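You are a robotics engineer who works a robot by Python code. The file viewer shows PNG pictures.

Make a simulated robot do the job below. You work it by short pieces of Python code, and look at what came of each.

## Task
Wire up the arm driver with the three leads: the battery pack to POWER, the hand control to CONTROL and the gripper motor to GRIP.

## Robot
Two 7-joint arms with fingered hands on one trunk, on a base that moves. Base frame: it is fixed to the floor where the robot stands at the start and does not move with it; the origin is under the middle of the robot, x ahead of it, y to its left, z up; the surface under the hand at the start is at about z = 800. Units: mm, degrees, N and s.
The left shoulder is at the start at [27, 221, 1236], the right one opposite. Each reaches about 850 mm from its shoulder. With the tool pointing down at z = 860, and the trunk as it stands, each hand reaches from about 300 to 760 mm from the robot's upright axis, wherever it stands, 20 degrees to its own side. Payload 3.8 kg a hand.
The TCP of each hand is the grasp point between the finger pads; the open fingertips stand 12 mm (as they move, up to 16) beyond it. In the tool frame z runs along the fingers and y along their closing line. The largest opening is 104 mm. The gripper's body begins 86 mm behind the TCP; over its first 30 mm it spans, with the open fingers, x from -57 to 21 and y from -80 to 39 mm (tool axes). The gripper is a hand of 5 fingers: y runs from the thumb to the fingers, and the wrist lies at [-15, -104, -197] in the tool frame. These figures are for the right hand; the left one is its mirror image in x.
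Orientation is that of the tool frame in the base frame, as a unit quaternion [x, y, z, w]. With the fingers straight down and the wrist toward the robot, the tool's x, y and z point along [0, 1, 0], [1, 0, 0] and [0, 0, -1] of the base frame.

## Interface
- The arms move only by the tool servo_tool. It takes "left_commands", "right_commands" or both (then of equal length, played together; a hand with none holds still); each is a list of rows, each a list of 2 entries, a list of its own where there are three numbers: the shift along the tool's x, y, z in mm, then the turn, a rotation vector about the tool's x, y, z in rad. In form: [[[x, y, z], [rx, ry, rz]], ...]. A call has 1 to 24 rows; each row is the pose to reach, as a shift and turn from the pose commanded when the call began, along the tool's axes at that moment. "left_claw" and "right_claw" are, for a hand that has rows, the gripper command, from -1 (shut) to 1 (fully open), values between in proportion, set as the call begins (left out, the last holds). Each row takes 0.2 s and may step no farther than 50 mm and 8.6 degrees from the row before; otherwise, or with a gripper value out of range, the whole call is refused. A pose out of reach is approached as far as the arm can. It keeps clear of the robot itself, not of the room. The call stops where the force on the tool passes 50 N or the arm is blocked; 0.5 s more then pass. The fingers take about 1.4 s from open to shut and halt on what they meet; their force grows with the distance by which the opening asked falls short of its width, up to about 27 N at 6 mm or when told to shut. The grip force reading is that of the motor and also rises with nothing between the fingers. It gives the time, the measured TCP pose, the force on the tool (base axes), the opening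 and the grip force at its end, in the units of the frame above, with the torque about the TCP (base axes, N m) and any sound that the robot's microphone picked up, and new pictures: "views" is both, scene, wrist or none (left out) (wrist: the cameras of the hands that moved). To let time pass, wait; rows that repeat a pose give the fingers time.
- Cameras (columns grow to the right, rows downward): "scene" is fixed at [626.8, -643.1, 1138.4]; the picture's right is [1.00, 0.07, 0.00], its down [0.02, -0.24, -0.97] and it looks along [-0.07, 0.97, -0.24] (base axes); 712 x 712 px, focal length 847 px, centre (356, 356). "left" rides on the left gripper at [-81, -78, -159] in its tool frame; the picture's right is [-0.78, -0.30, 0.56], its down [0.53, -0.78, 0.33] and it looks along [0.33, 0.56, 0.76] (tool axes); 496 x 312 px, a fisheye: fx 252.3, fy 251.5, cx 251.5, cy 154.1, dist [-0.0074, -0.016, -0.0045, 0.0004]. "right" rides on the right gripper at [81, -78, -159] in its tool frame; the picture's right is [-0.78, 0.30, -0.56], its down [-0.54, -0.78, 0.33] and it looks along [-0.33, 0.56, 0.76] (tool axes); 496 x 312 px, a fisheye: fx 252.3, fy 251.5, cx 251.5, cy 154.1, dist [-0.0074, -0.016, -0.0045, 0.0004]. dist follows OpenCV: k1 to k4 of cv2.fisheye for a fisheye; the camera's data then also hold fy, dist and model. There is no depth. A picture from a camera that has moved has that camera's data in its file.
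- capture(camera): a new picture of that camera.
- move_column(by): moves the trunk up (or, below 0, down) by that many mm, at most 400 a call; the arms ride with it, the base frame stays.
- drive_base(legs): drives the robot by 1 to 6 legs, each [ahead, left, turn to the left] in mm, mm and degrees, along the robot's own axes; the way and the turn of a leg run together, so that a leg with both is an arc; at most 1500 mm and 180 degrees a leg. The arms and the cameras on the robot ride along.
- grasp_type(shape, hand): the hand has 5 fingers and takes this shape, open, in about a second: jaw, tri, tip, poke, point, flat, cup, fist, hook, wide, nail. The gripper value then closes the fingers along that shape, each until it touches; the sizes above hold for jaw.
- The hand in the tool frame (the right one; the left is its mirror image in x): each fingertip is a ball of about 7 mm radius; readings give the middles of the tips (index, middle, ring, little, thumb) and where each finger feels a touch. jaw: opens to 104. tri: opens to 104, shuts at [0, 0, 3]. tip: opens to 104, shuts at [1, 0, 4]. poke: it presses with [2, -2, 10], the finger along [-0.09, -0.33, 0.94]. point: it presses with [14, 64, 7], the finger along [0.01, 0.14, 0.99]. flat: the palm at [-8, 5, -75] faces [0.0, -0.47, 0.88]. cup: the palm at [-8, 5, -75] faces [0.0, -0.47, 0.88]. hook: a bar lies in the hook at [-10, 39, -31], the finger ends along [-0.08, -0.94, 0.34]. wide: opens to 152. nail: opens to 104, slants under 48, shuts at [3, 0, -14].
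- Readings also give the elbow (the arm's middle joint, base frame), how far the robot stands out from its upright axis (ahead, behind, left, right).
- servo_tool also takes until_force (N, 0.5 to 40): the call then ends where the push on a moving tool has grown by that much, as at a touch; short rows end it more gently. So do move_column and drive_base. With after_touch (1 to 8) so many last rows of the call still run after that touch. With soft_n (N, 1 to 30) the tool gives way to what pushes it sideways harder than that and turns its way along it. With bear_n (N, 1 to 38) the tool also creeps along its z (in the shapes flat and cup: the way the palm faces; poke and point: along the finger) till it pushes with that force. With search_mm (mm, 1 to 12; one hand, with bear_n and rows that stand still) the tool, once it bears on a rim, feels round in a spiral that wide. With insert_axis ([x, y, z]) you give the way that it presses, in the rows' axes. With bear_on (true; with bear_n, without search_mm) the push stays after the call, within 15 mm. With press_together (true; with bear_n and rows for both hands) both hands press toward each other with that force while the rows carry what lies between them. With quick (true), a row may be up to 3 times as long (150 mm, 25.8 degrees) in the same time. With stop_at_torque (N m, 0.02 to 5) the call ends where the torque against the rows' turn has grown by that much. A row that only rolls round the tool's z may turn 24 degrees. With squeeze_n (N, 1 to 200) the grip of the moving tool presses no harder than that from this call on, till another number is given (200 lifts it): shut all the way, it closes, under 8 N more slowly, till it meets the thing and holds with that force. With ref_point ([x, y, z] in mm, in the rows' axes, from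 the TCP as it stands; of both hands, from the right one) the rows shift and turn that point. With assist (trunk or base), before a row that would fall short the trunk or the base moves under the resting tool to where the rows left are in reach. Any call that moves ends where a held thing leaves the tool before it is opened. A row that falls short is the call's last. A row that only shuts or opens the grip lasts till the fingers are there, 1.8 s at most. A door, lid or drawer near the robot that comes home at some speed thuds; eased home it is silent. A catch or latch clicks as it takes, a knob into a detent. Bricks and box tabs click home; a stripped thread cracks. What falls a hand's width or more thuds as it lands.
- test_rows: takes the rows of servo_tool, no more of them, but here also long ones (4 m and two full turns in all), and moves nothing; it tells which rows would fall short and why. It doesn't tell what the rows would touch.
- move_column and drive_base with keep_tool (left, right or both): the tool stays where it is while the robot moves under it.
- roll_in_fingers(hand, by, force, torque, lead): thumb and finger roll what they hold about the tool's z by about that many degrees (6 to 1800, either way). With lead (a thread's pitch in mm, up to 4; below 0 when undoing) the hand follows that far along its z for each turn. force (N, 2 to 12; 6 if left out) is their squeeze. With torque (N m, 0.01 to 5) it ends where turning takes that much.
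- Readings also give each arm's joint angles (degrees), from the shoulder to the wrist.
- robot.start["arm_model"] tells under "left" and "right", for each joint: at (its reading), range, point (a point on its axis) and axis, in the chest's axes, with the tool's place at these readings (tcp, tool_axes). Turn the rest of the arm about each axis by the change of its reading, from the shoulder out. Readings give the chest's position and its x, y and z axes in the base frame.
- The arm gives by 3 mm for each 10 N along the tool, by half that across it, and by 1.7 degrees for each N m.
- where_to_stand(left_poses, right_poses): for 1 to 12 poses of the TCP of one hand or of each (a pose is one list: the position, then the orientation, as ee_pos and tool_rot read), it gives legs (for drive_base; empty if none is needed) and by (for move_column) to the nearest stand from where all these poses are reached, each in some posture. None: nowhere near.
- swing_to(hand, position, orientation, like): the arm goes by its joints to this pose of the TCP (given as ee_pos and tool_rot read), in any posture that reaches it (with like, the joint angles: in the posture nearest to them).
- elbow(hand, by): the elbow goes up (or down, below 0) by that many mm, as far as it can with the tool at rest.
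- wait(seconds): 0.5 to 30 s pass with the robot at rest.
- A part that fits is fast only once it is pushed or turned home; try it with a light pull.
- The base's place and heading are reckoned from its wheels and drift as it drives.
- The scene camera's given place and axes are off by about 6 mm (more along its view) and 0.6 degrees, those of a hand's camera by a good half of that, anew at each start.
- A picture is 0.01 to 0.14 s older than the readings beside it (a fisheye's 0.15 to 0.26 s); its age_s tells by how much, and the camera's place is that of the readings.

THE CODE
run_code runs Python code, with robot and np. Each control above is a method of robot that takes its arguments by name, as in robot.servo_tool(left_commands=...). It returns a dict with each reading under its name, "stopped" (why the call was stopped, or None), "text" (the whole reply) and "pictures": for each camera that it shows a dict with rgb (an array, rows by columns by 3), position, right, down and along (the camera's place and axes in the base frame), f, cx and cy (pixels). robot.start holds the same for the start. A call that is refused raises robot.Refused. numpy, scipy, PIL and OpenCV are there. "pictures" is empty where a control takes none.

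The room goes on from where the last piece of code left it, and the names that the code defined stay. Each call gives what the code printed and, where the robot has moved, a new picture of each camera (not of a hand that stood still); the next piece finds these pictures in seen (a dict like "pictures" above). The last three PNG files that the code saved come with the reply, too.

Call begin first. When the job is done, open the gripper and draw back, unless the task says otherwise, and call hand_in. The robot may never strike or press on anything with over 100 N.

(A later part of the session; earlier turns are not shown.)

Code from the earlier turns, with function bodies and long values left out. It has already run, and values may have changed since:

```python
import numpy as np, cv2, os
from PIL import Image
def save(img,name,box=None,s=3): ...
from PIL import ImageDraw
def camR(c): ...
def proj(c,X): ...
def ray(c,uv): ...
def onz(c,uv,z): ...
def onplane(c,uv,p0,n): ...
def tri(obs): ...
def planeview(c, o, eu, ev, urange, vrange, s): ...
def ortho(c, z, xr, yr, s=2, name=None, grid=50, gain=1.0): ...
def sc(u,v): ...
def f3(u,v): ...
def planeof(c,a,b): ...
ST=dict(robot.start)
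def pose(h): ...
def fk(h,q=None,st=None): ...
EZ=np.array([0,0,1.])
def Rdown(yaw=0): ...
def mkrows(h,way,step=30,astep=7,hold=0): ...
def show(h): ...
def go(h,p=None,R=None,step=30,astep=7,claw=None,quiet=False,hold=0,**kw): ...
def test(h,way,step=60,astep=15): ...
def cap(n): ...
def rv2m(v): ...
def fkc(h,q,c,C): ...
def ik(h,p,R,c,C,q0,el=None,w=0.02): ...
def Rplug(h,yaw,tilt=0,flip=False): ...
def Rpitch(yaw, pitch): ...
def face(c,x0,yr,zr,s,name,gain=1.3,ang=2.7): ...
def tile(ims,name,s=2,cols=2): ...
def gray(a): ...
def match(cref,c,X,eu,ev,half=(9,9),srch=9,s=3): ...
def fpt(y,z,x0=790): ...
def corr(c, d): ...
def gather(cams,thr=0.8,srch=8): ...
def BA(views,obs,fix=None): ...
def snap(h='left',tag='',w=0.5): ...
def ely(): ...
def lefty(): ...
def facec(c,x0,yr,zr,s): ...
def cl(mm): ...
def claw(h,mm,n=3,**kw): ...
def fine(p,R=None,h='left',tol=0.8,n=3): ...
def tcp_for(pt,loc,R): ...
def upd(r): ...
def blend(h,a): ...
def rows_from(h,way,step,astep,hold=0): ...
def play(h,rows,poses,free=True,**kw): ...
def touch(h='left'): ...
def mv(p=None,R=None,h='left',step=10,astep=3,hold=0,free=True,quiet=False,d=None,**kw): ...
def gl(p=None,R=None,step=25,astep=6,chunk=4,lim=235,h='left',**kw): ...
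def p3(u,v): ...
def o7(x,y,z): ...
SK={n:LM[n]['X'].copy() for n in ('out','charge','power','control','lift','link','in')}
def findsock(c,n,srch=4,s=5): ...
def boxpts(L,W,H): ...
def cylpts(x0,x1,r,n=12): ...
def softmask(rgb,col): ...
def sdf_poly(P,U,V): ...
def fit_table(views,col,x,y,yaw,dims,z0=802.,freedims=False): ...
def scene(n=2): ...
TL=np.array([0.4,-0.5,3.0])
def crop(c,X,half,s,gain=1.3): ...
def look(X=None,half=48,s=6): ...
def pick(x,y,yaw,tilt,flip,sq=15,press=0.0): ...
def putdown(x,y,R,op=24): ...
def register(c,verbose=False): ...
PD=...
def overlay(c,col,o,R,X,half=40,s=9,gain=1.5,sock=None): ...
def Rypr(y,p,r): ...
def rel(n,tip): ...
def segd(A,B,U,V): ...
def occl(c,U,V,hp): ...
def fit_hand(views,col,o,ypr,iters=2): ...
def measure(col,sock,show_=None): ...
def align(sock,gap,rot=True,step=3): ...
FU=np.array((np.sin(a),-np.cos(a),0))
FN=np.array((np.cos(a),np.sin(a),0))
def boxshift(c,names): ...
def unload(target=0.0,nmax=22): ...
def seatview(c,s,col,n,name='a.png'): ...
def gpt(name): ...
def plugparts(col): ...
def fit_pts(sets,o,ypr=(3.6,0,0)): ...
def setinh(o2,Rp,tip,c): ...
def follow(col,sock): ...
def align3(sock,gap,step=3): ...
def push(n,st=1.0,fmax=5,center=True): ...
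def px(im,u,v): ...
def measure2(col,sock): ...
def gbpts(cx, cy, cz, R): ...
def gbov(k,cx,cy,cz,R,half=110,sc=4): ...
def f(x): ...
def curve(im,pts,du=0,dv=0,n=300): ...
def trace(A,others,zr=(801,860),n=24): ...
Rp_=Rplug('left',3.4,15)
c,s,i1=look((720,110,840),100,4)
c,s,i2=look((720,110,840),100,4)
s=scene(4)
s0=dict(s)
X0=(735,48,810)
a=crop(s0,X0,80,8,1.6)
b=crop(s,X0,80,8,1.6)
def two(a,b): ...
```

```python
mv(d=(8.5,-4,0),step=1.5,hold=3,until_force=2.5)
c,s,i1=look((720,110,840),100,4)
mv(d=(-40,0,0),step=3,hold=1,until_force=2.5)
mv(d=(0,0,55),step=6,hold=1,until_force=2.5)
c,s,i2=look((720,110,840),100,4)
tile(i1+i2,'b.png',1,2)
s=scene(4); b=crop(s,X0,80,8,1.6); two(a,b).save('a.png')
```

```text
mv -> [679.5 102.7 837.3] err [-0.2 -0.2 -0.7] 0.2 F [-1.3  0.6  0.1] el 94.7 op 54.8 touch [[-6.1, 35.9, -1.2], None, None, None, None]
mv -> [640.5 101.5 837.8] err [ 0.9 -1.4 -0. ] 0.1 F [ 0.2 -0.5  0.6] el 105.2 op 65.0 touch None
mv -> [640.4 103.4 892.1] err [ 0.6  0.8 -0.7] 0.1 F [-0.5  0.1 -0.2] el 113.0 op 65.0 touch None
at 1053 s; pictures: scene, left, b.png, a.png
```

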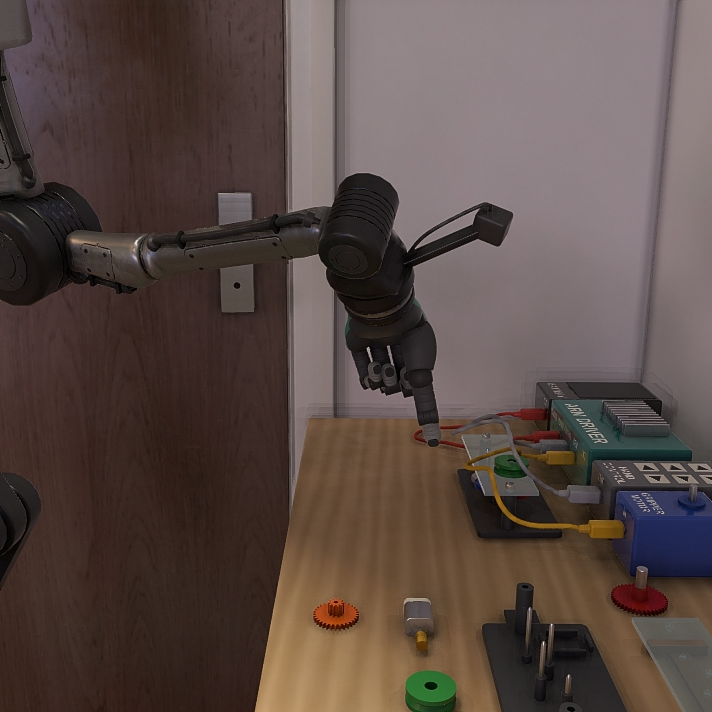

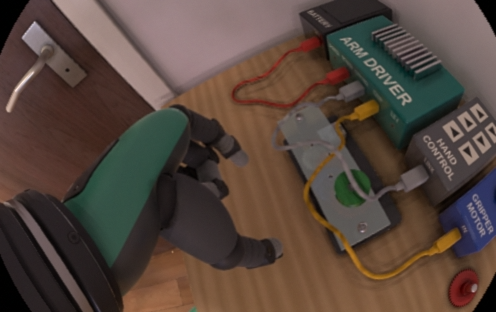

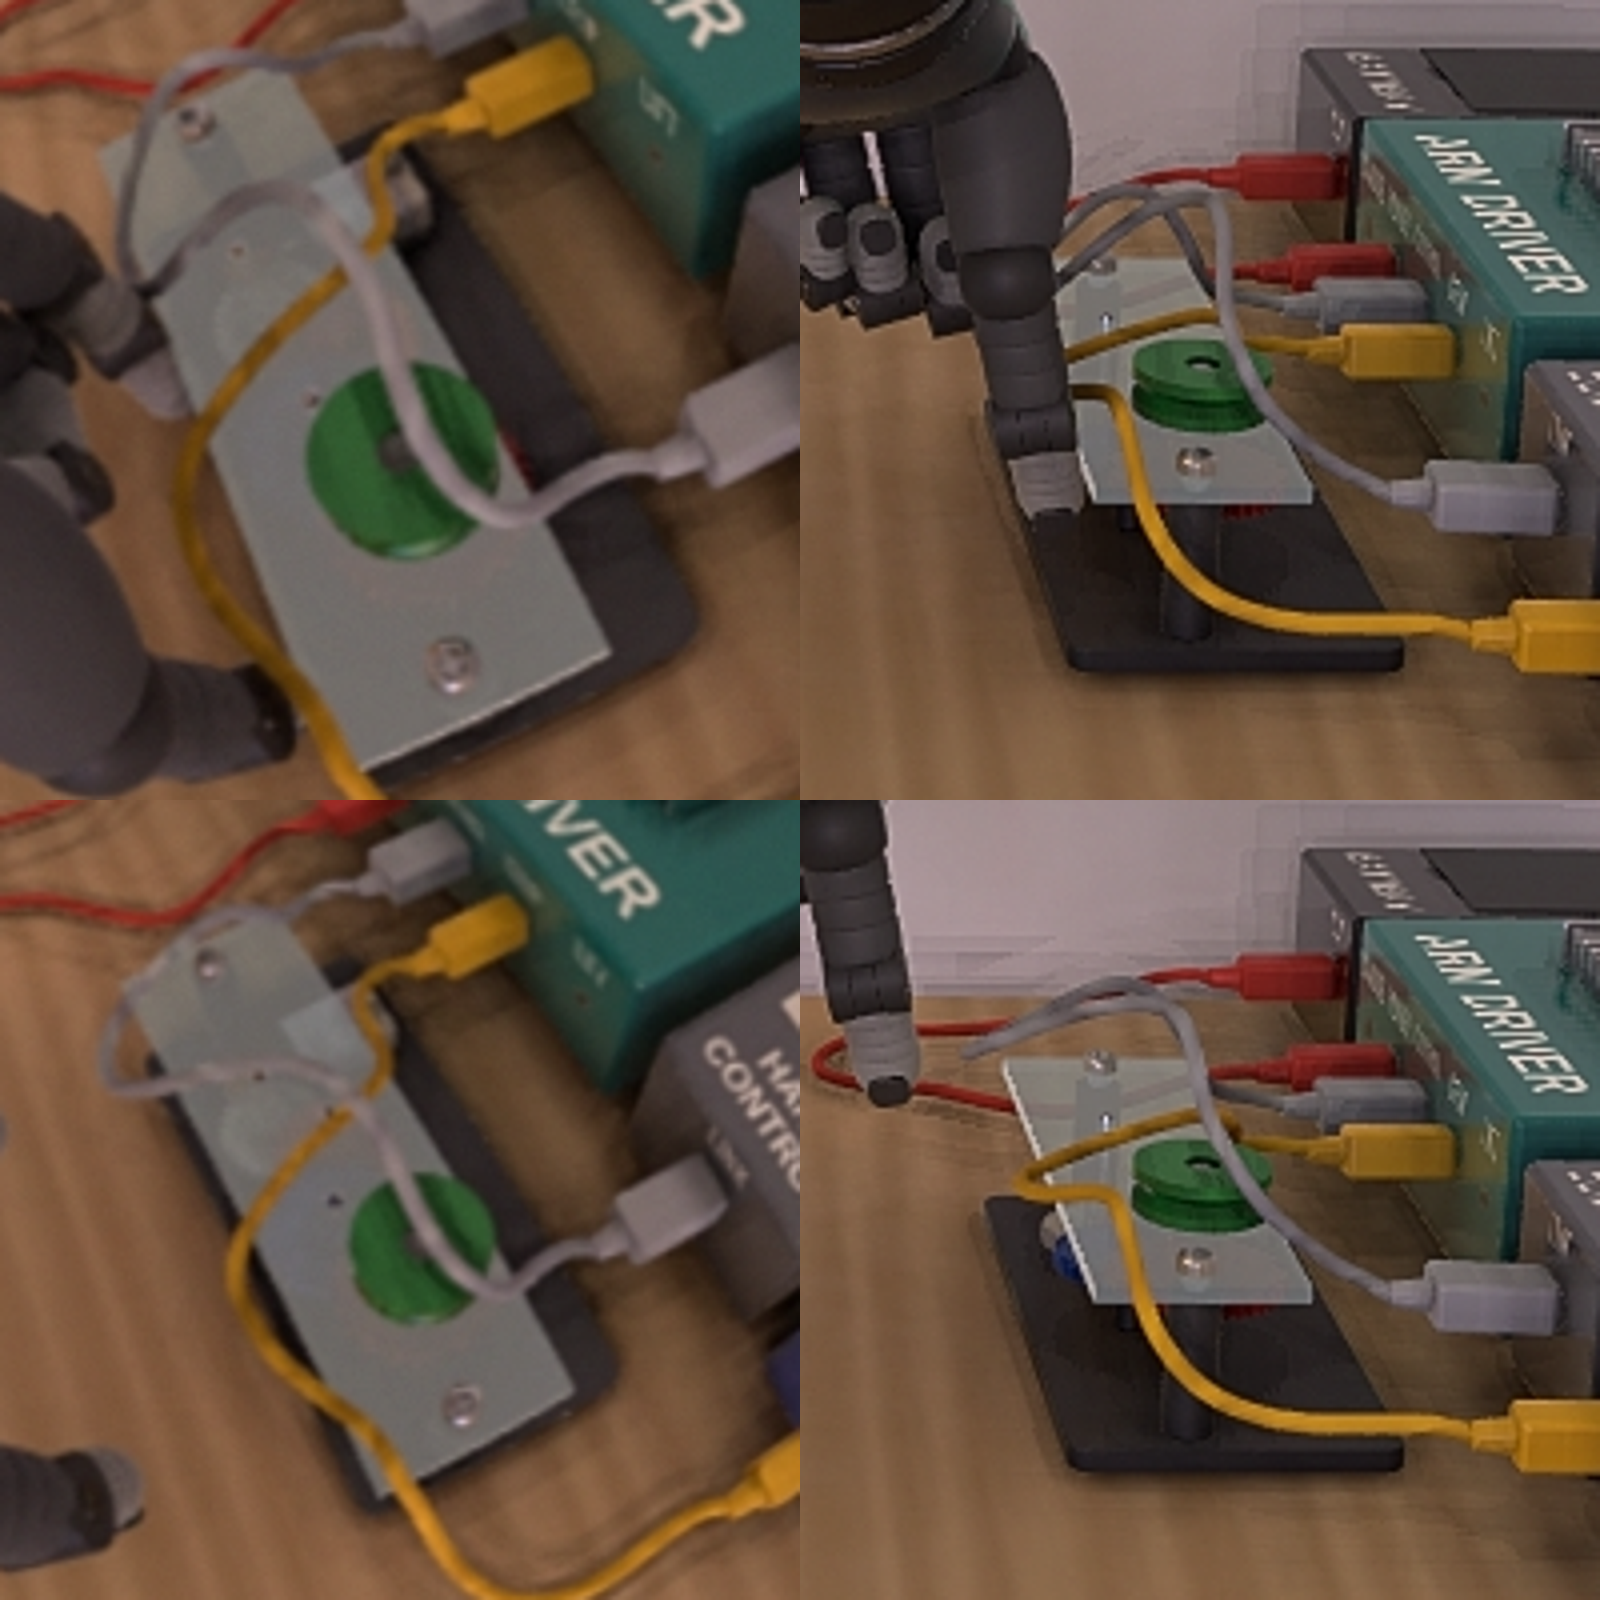

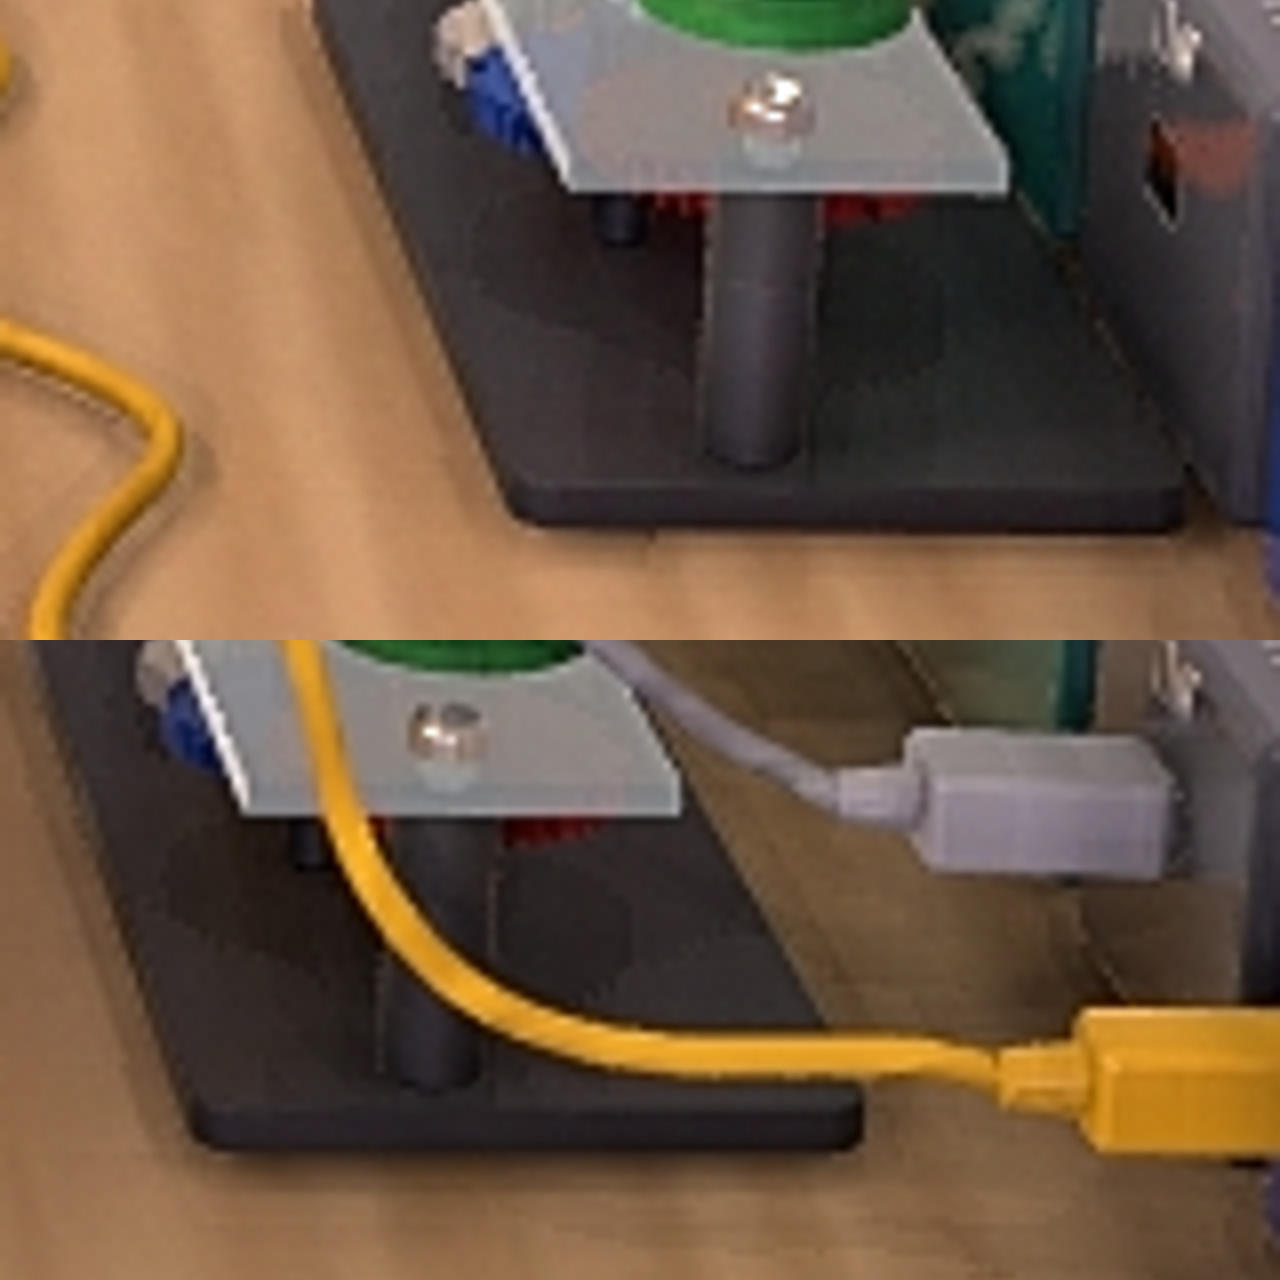

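```python
gl((640,130,935),Rplug('left',-45,15),step=15,astep=6,chunk=3,lim=205)
gl((670,240,945),Rpitch(8,3),step=15,astep=6,chunk=3,lim=205)
cs=[snap() for i in range(3)]; c=dict(cs[0]); c['rgb']=np.mean([k['rgb'] for k in cs],0).astype(np.uint8); c=register(c,True)
s=scene(5)
crop(c,(780,150,835),130,5,1.5).save('a.png')
ims=[]
for n in ('out','power','control','grip','link','in'):
    im=crop(s,SK[n]-FN*12,30,8,1.6); d=ImageDraw.Draw(im); o=im.info['o']
    w=8.5 if n in('control','link') else 5.5
    Q=np.array([SK[n]+FU*w+EZ*5.5,SK[n]+FU*w-EZ*5.5]); uv=(proj(s,Q)+0.5-np.array(o[:2]))*o[2]
    d.line([tuple(uv[0]-[0,25]),tuple(uv[0])],fill='cyan'); d.line([tuple(uv[1]),tuple(uv[1]+[0,25])],fill='cyan'); d.text((5,5),n,fill='white'); ims.append(im)
tile(ims,'b.png',1,3)
```

```text
elbow lowered 235.1 -> 166.9
left p [640.7 130.8 934.6] elb [ 202.2  166.9 1068.9] q [-15.1  24.4  -0.6 122.4  -1.2 -73.   64.3] F [0.6 0.6 0.8] open 65.0 gf 0.0
   err [ 0.7  0.8 -0.4] 0.14 leftmost 235 touch None
   elbow lowered 213.9 -> 141.8
   elbow lowered 217.8 -> 149.3
left p [671.2 239.1 947. ] elb [ 246.5  149.3 1059.3] q [ -4.5  17.8  21.7 107.9  24.3 -69.1  -6.8] F [0.2 0.3 0. ] open 65.0 gf 0.0
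   err [ 1.2 -0.9  2. ] 0.29 leftmost 302 touch None
reg ['b1', 'b2', 'b3', 'b4', 'b5', 'b6', 'hand', 'arm', 'dri', 'ver', 'gm'] [-0.4  0.2  0.6] res 0.1
at 1063 s; pictures: scene, left, a.png, b.png
```

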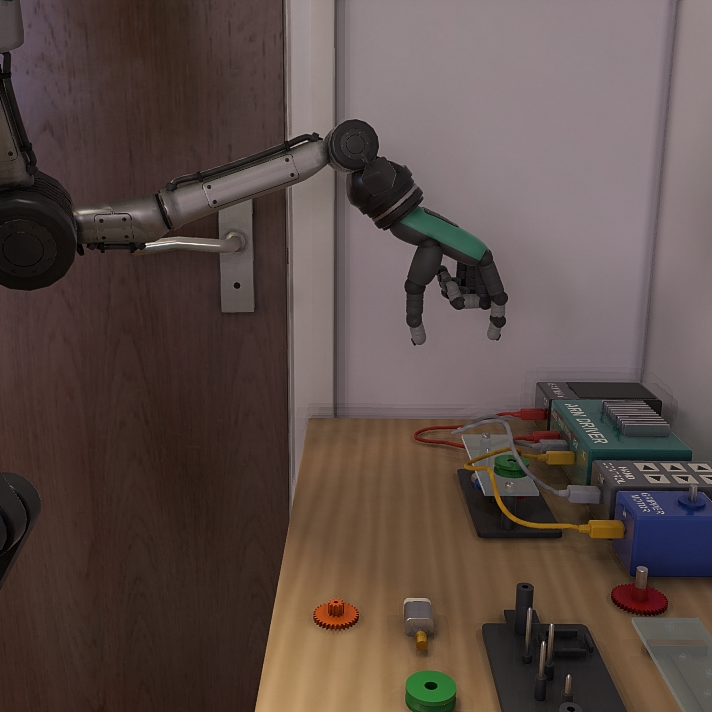

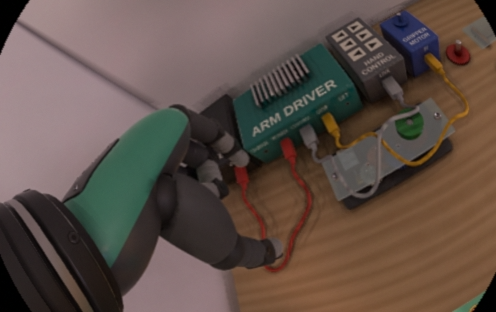

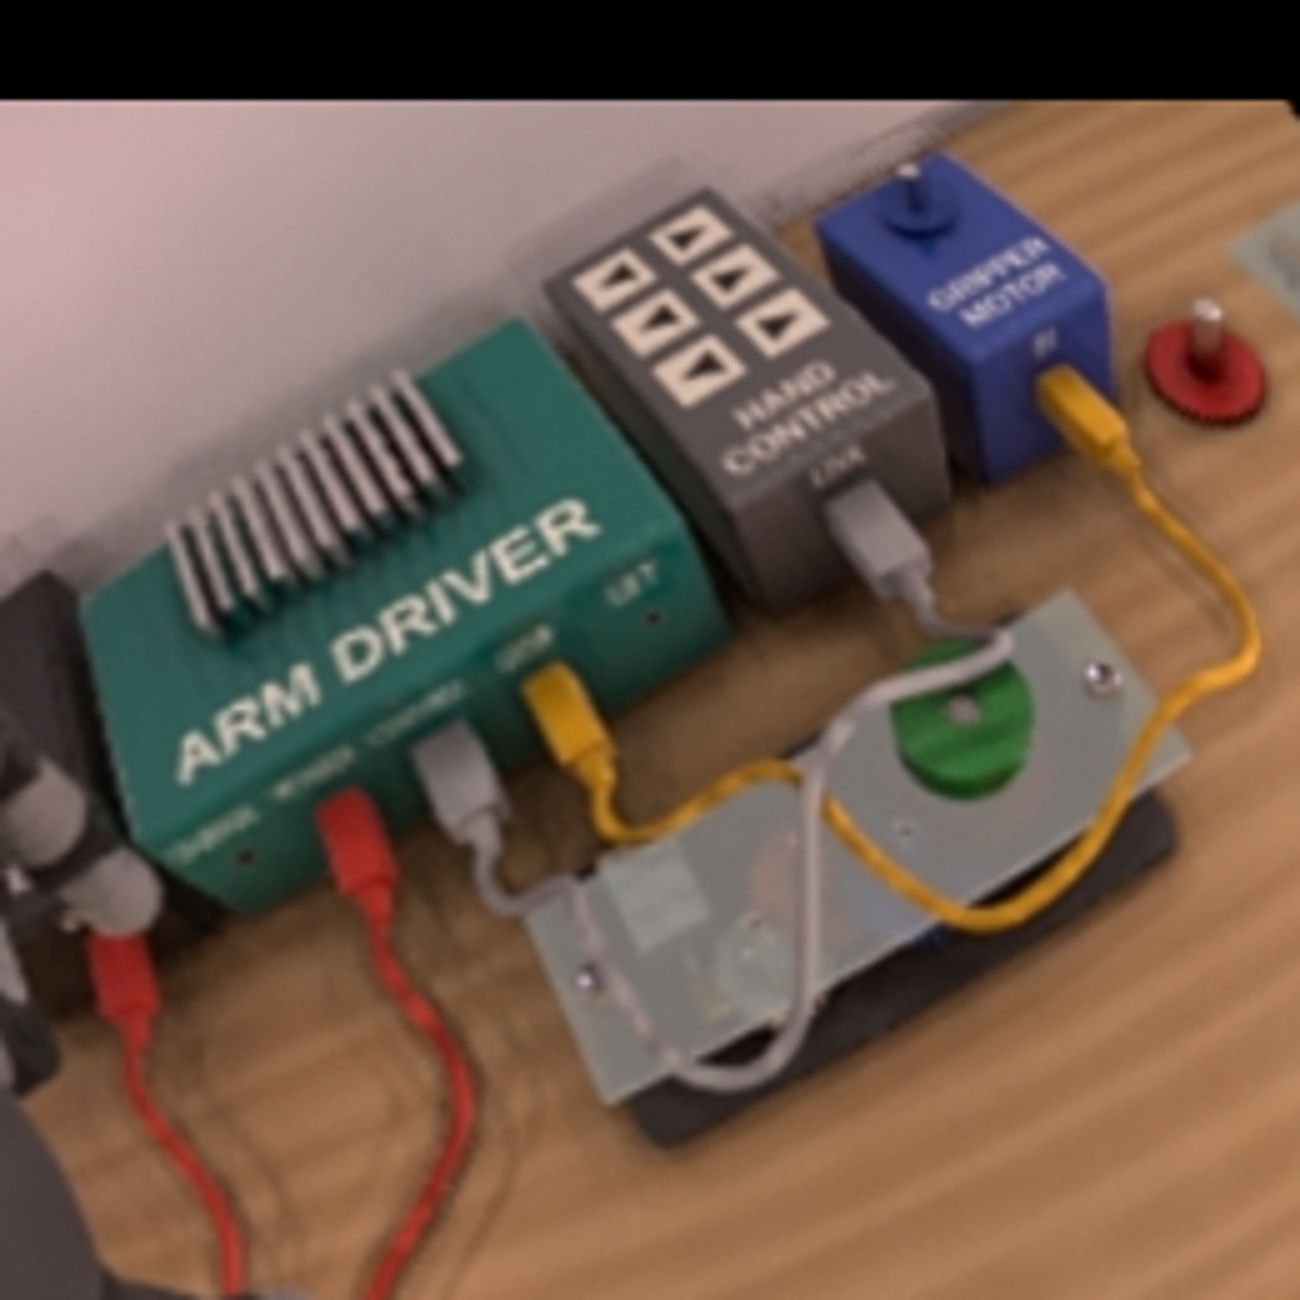

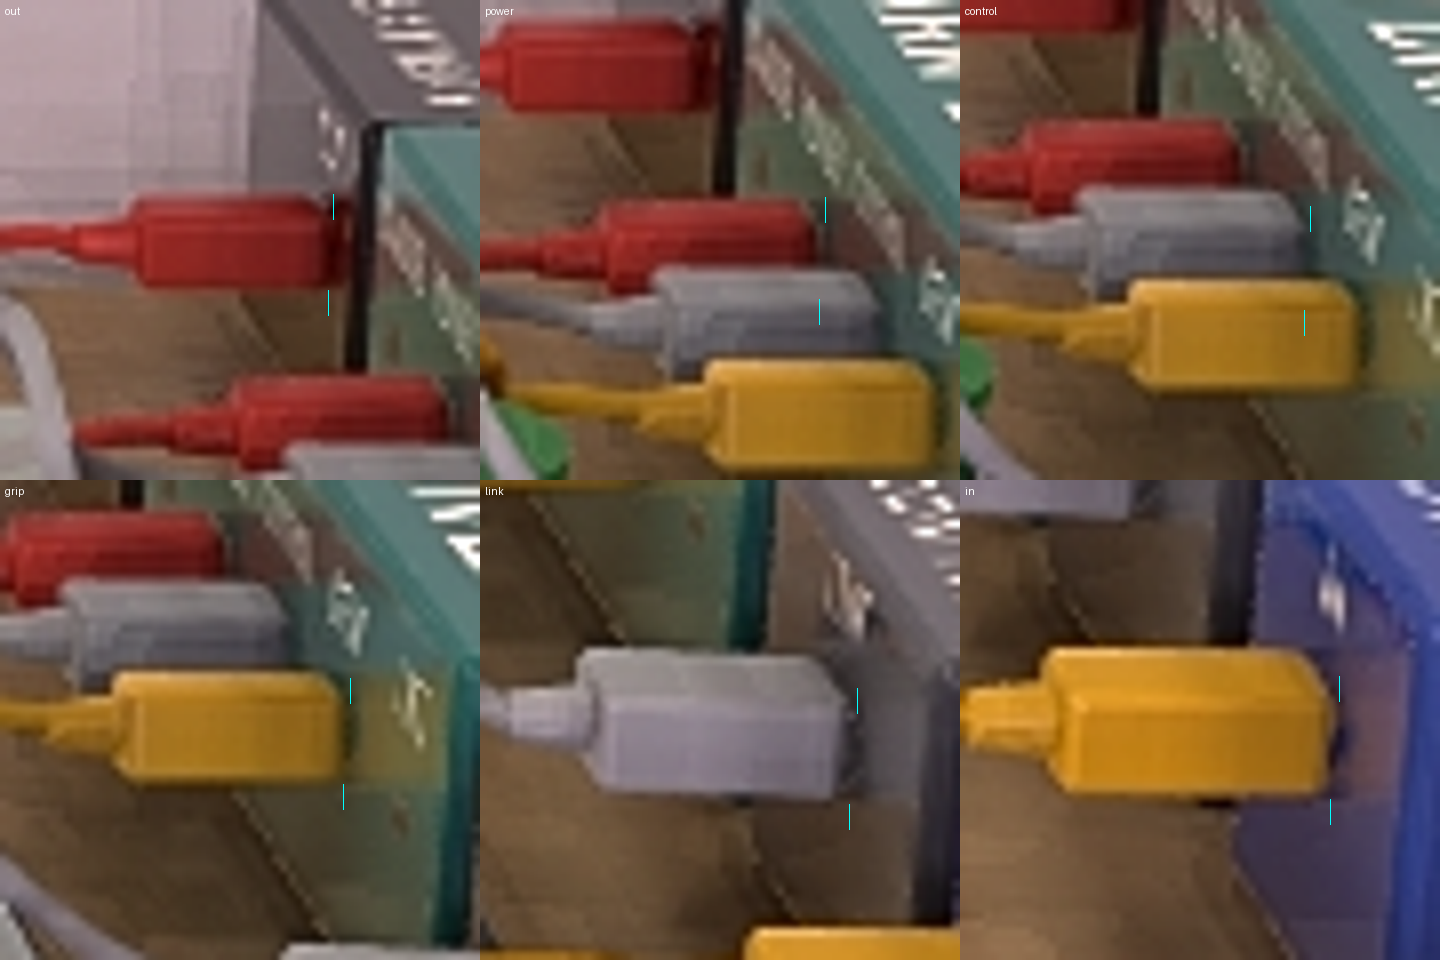

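```python
sA=scene(4)
gl((650,120,975),Rpitch(3,5),step=15,astep=6,chunk=3,lim=200)
gl((610,20,990),Rpitch(0,15),step=15,astep=6,chunk=3,lim=200)
claw('left',100,n=5)
r=upd(robot.wait(seconds=20))
sB=scene(4)
print(pose('left')[0],pose('right')[0],ST['left_opening'],touch(),r.get('left_mean force'))
d1=np.abs(sA['rgb'].astype(int)-sB['rgb']).max(2)[380:,400:]
d0=np.abs(s0['rgb'].astype(int)-sB['rgb']).max(2)[360:,240:]
tile([crop(sB,SK['link']-FN*10,48,8),Image.fromarray(np.clip(d1*4,0,255).astype(np.uint8)).convert('RGB').resize((768,768))],'a.png',1,2)
im=Image.new('RGB',(944,1408)); im.paste(Image.fromarray(s0['rgb'][360:,240:]).resize((944,704)),(0,0)); im.paste(Image.fromarray(sB['rgb'][360:,240:]).resize((944,704)),(0,704)); im.save('b.png')
```

```text
left p [650.1 120.9 976.1] elb [ 217.2  123.3 1053.3] q [-10.8  13.8   9.6 125.   14.6 -72.9   3.1] F [ 0.   0.2 -0.8] open 65.0 gf 0.0
   err [0.1 0.9 1.1] 0.16 leftmost 189 touch None
left p [610.8  20.9 991.7] elb [ 150.4  102.1 1062.1] q [-24.5  11.2  -5.4 138.1  -3.2 -61.1  13.8] F [0.4 0.  0.3] open 65.0 gf 0.1
   err [0.8 0.9 1.7] 0.22 leftmost 189 touch None
claw 100 open 93.5 gf 0.0 tips [[-0.4, 57.1, 3.9], [8.8, -2.0, -47.0], [24.7, -7.1, -56.2], [35.9, -8.2, -62.9], [-0.1, -57.7, 2.1]] []
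[611.   21.1 991.3] [ 500.6 -597.8 1019.4] 93.5 None [0.1, 0.07, -0.03]
at 1096 s; pictures: scene, left, a.png, b.png
```

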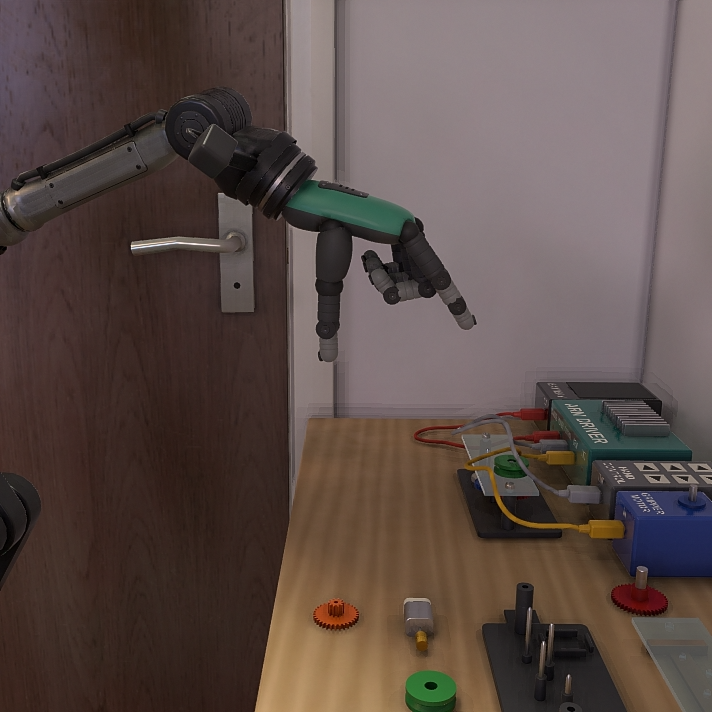

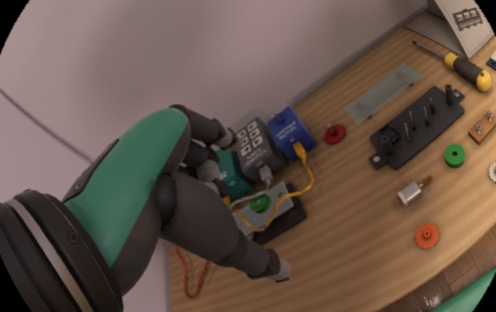

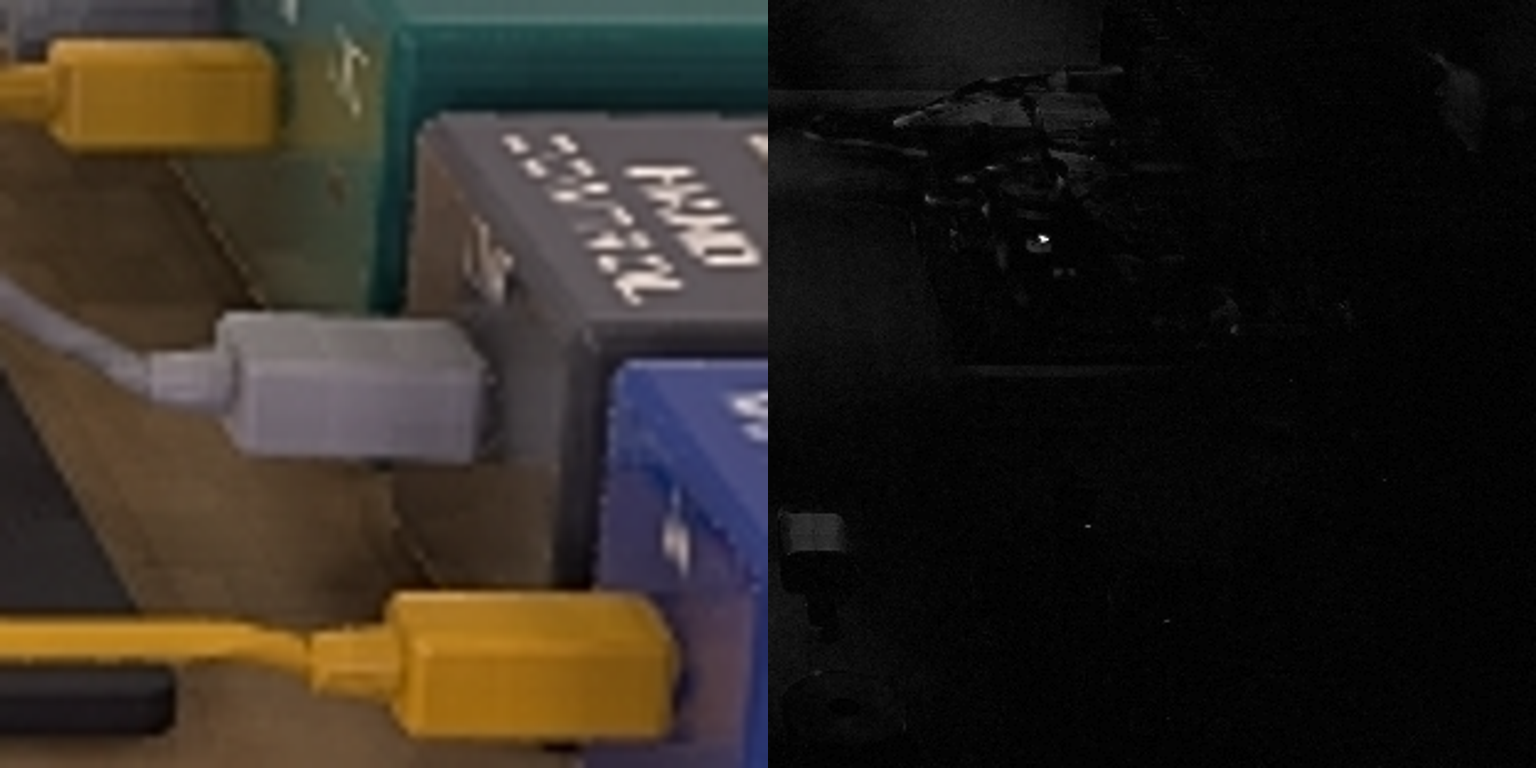

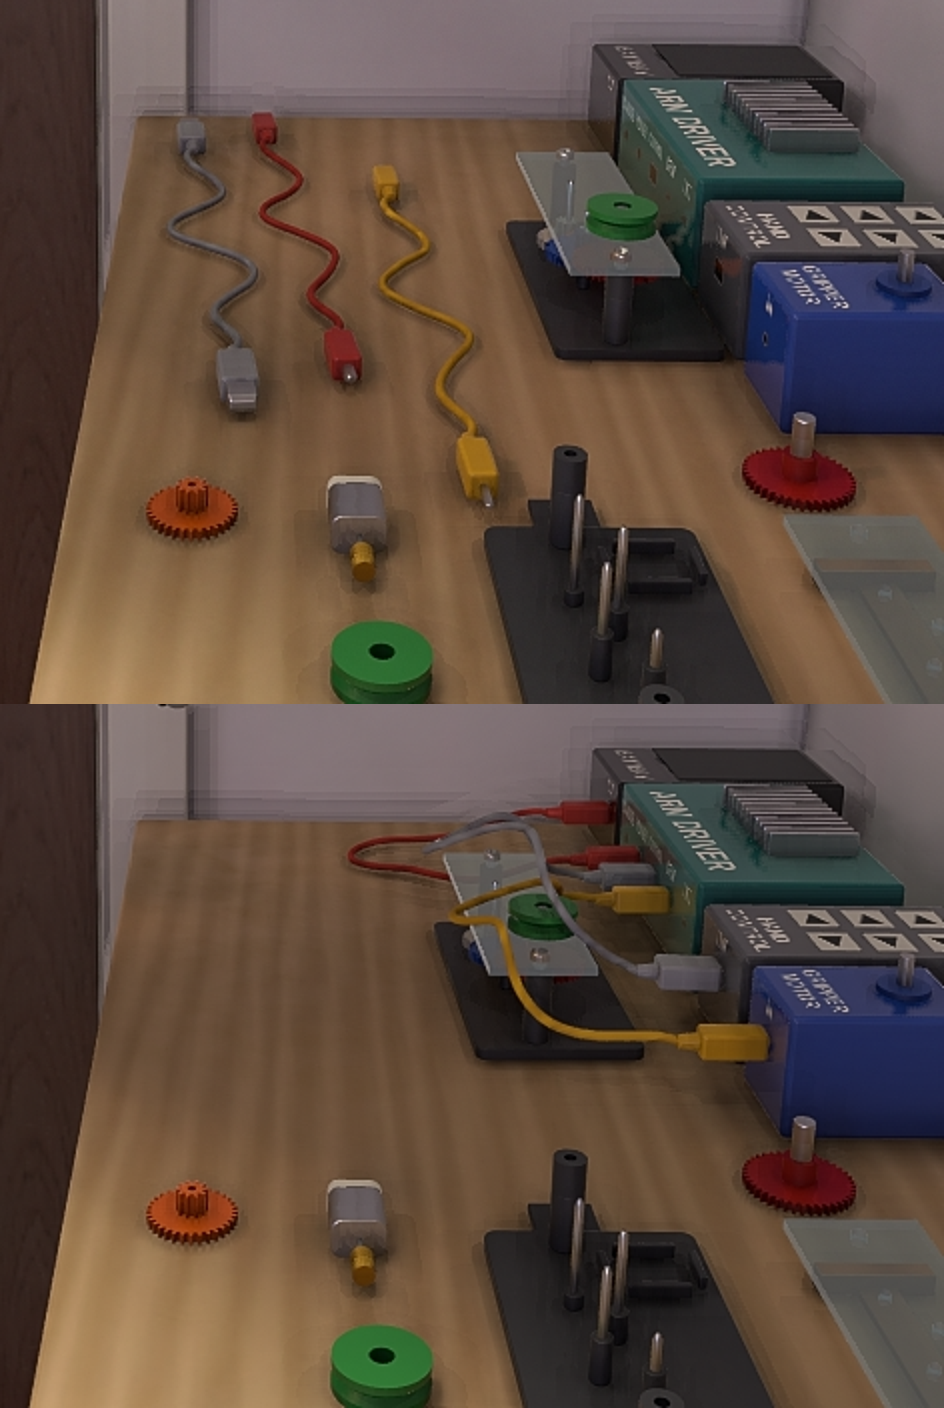

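```python
sB=scene(8)
i_a=crop(sB,SK['grip']-FN*12,48,8); i_b=crop(sB,SK['in']-FN*12,45,8)
im=Image.new('RGB',(1536,768)); im.paste(i_a,(768,0)); im.paste(i_b,(0,0)); im.save('a.png')
c=register(snap())
tile([overlay(sB,'y',SK[n]-FN*13.75,Rypr(3.6,0,0),SK[n]-FN*10) for n in ('grip','in')]+[overlay(sB,'r',SK[n]-FN*13.75,Rypr(3.6,0,0),SK[n]-FN*10) for n in ('out','power')],'b.png',1,2)
print(PD)
```

```text
{'r': {'L': 27.5, 'W': 12.3, 'H': 11, 'tip': 9.5, 'r': 2.75}, 'y': {'L': 27.5, 'W': 11, 'H': 11, 'tip': 13.5, 'r': 1.75}, 'g': {'L': 26.4, 'W': 15.6, 'H': 11, 'tip': 12.8, 'r': None, 'TW': 11.7, 'TH': 7.2}}
at 1101 s; pictures: scene, a.png, b.png
```

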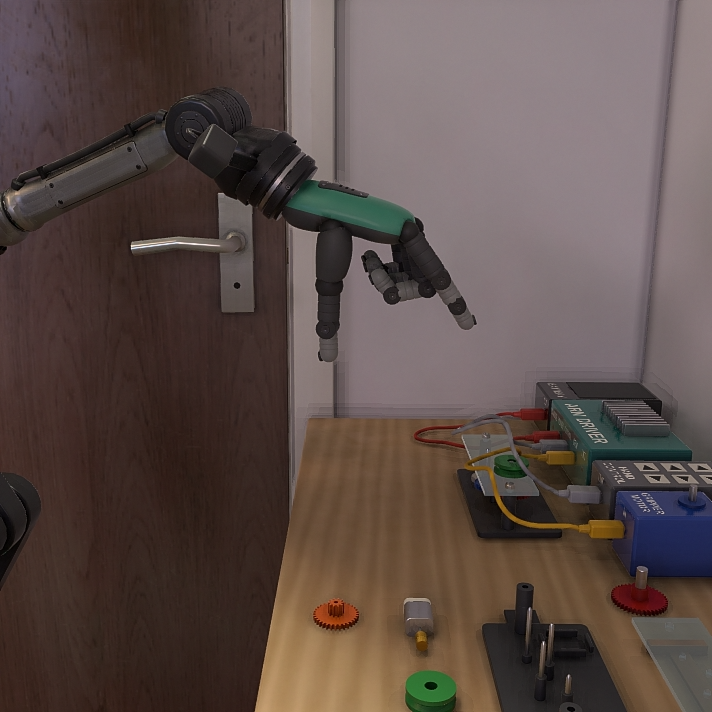

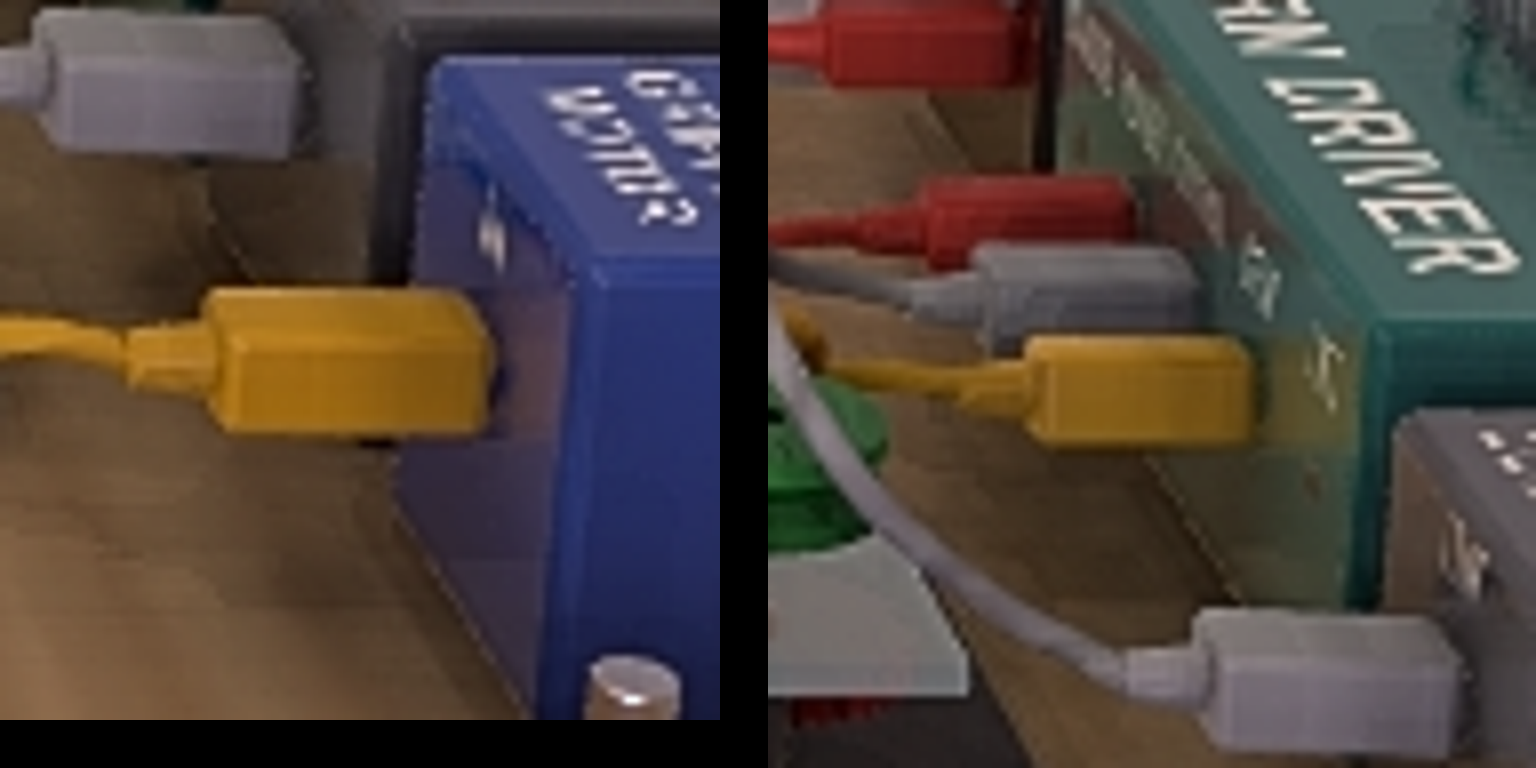

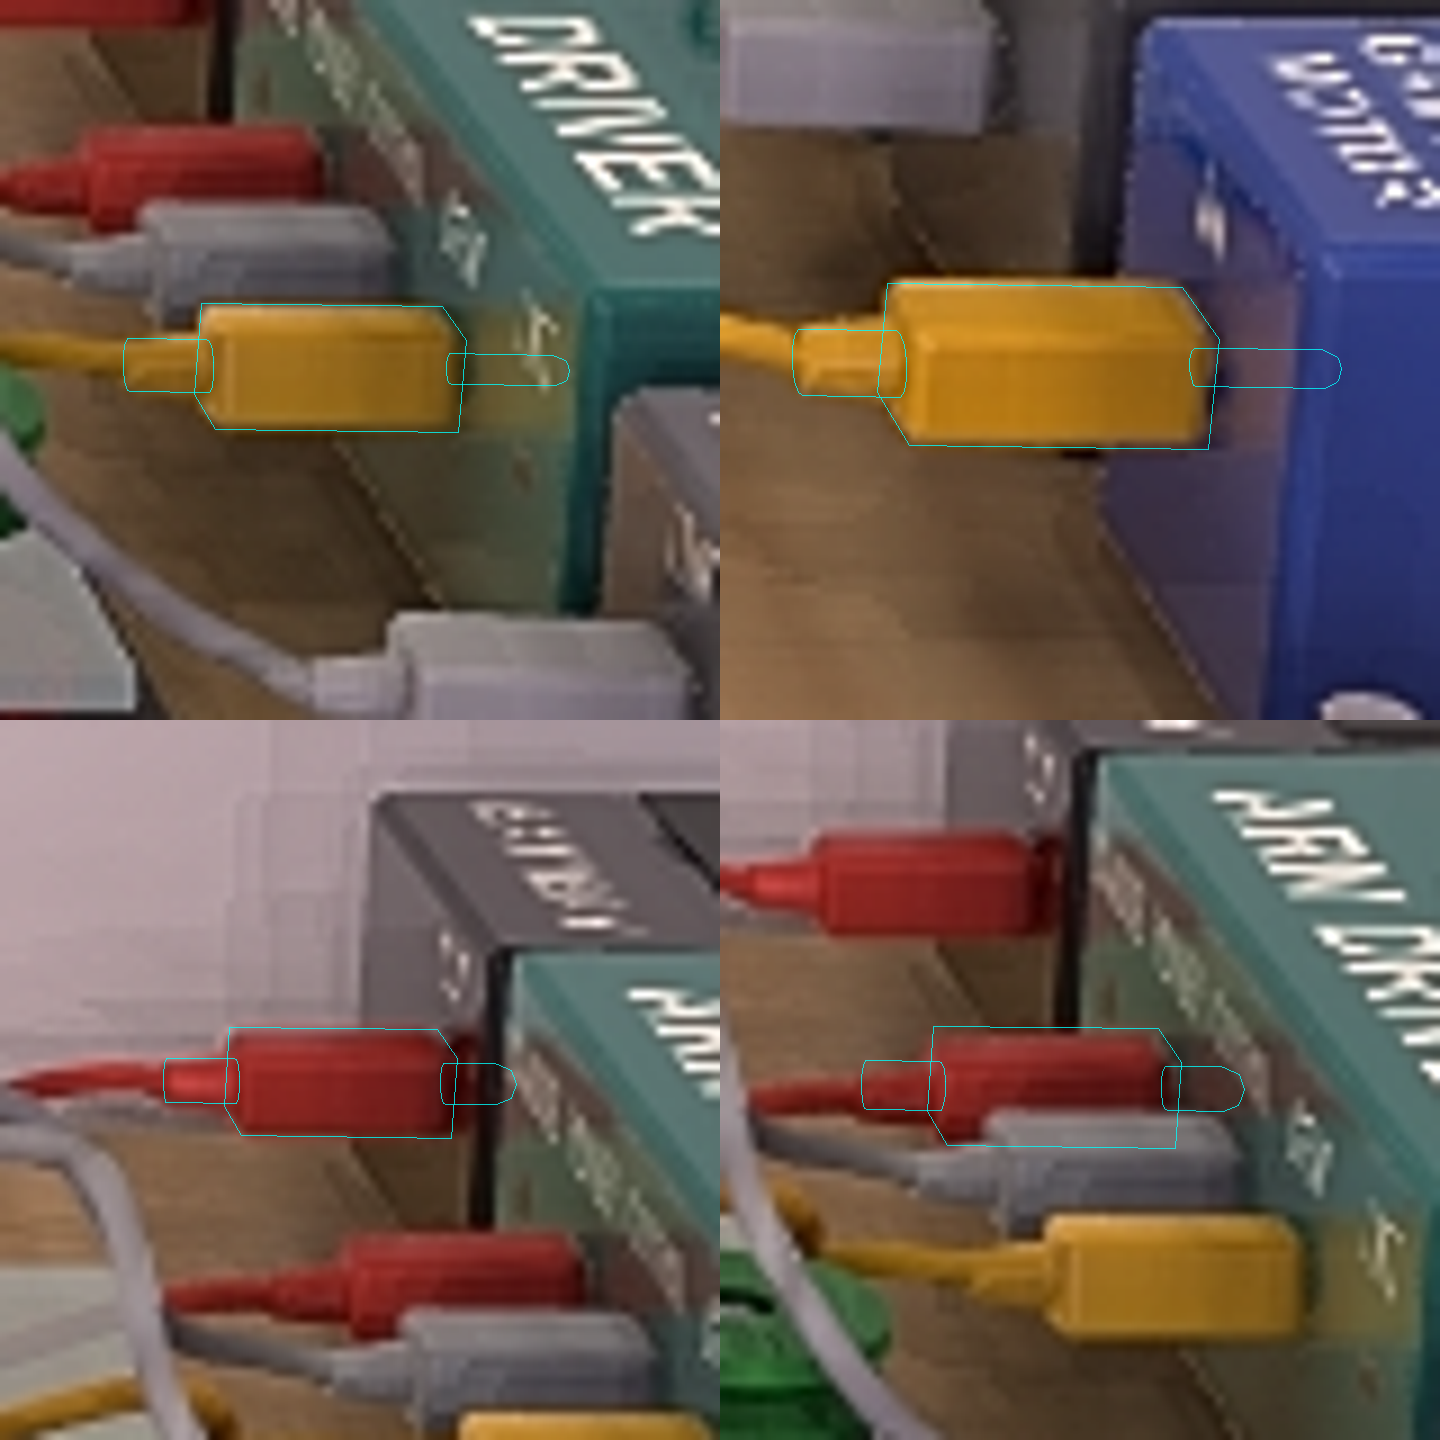

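```python
claw('left',24,n=5)
Rl=Rplug('left',3.6,14)
g=SK['link']-FN*19-EZ*0.3
rows,poses=rows_from('left',[((720,70,960),Rplug('left',-30,14)),(tcp_for(g+[0,0,90],TL,Rl),Rl),(tcp_for(g,TL,Rl),Rl),(tcp_for(g+FN*8,TL,Rl),Rl)],40,12)
print(robot.test_rows(left_commands=rows)['text'])
gl((720,70,960),Rplug('left',-30,14),step=15,astep=6,chunk=3,lim=205)
gl(tcp_for(g+[0,0,90],TL,Rl),Rl,step=15,astep=6,chunk=3,lim=205)
mv(tcp_for(g+[0,0,40],TL,Rl),Rl,step=6,hold=2,until_force=2)
c,s,i1=look(SK['link']-FN*25+EZ*20,80,5)
tile(i1,'a.png',1,2)
```

```text
claw 24 open 24.4 gf 0.1 tips [[0.0, 18.9, 4.1], [8.2, -4.3, -47.7], [24.9, -7.1, -55.2], [37.4, -8.2, -61.0], [0.2, -19.5, 2.9]] []
every row is in reach
left fingertips at the last pose, as now bent (base frame): [[786.0, 103.0, 828.0], [768.0, 79.0, 876.0], [749.0, 74.0, 880.0], [736.0, 73.0, 883.0], [788.0, 64.0, 829.0]]
left p [720.7  70.9 959. ] elb [ 311.8  101.7 1052.7] q [  8.3  12.1 -13.9 107.5 -18.5 -89.6  76.2] F [ 0.1 -0.2  0.8] open 24.4 gf 0.0
   err [ 0.7  0.9 -1. ] 0.16 leftmost 189 touch None
left p [778.9  83.2 923.2] elb [ 405.2   68.1 1092.1] q [ 28.7   6.1 -20.3  73.8 -24.9 -98.8 109.6] F [-0.4 -0.5 -1. ] open 24.4 gf 0.1
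   err [ 1.2 -0.2  0.8] 0.28 leftmost 189 touch None
mv -> [778.6  83.4 871.1] err [ 0.9 -0.  -1.3] 0.2 F [ 0.1 -0.1  0.1] el 61.0 op 24.4 touch None
at 1116 s; pictures: scene, left, a.png
```

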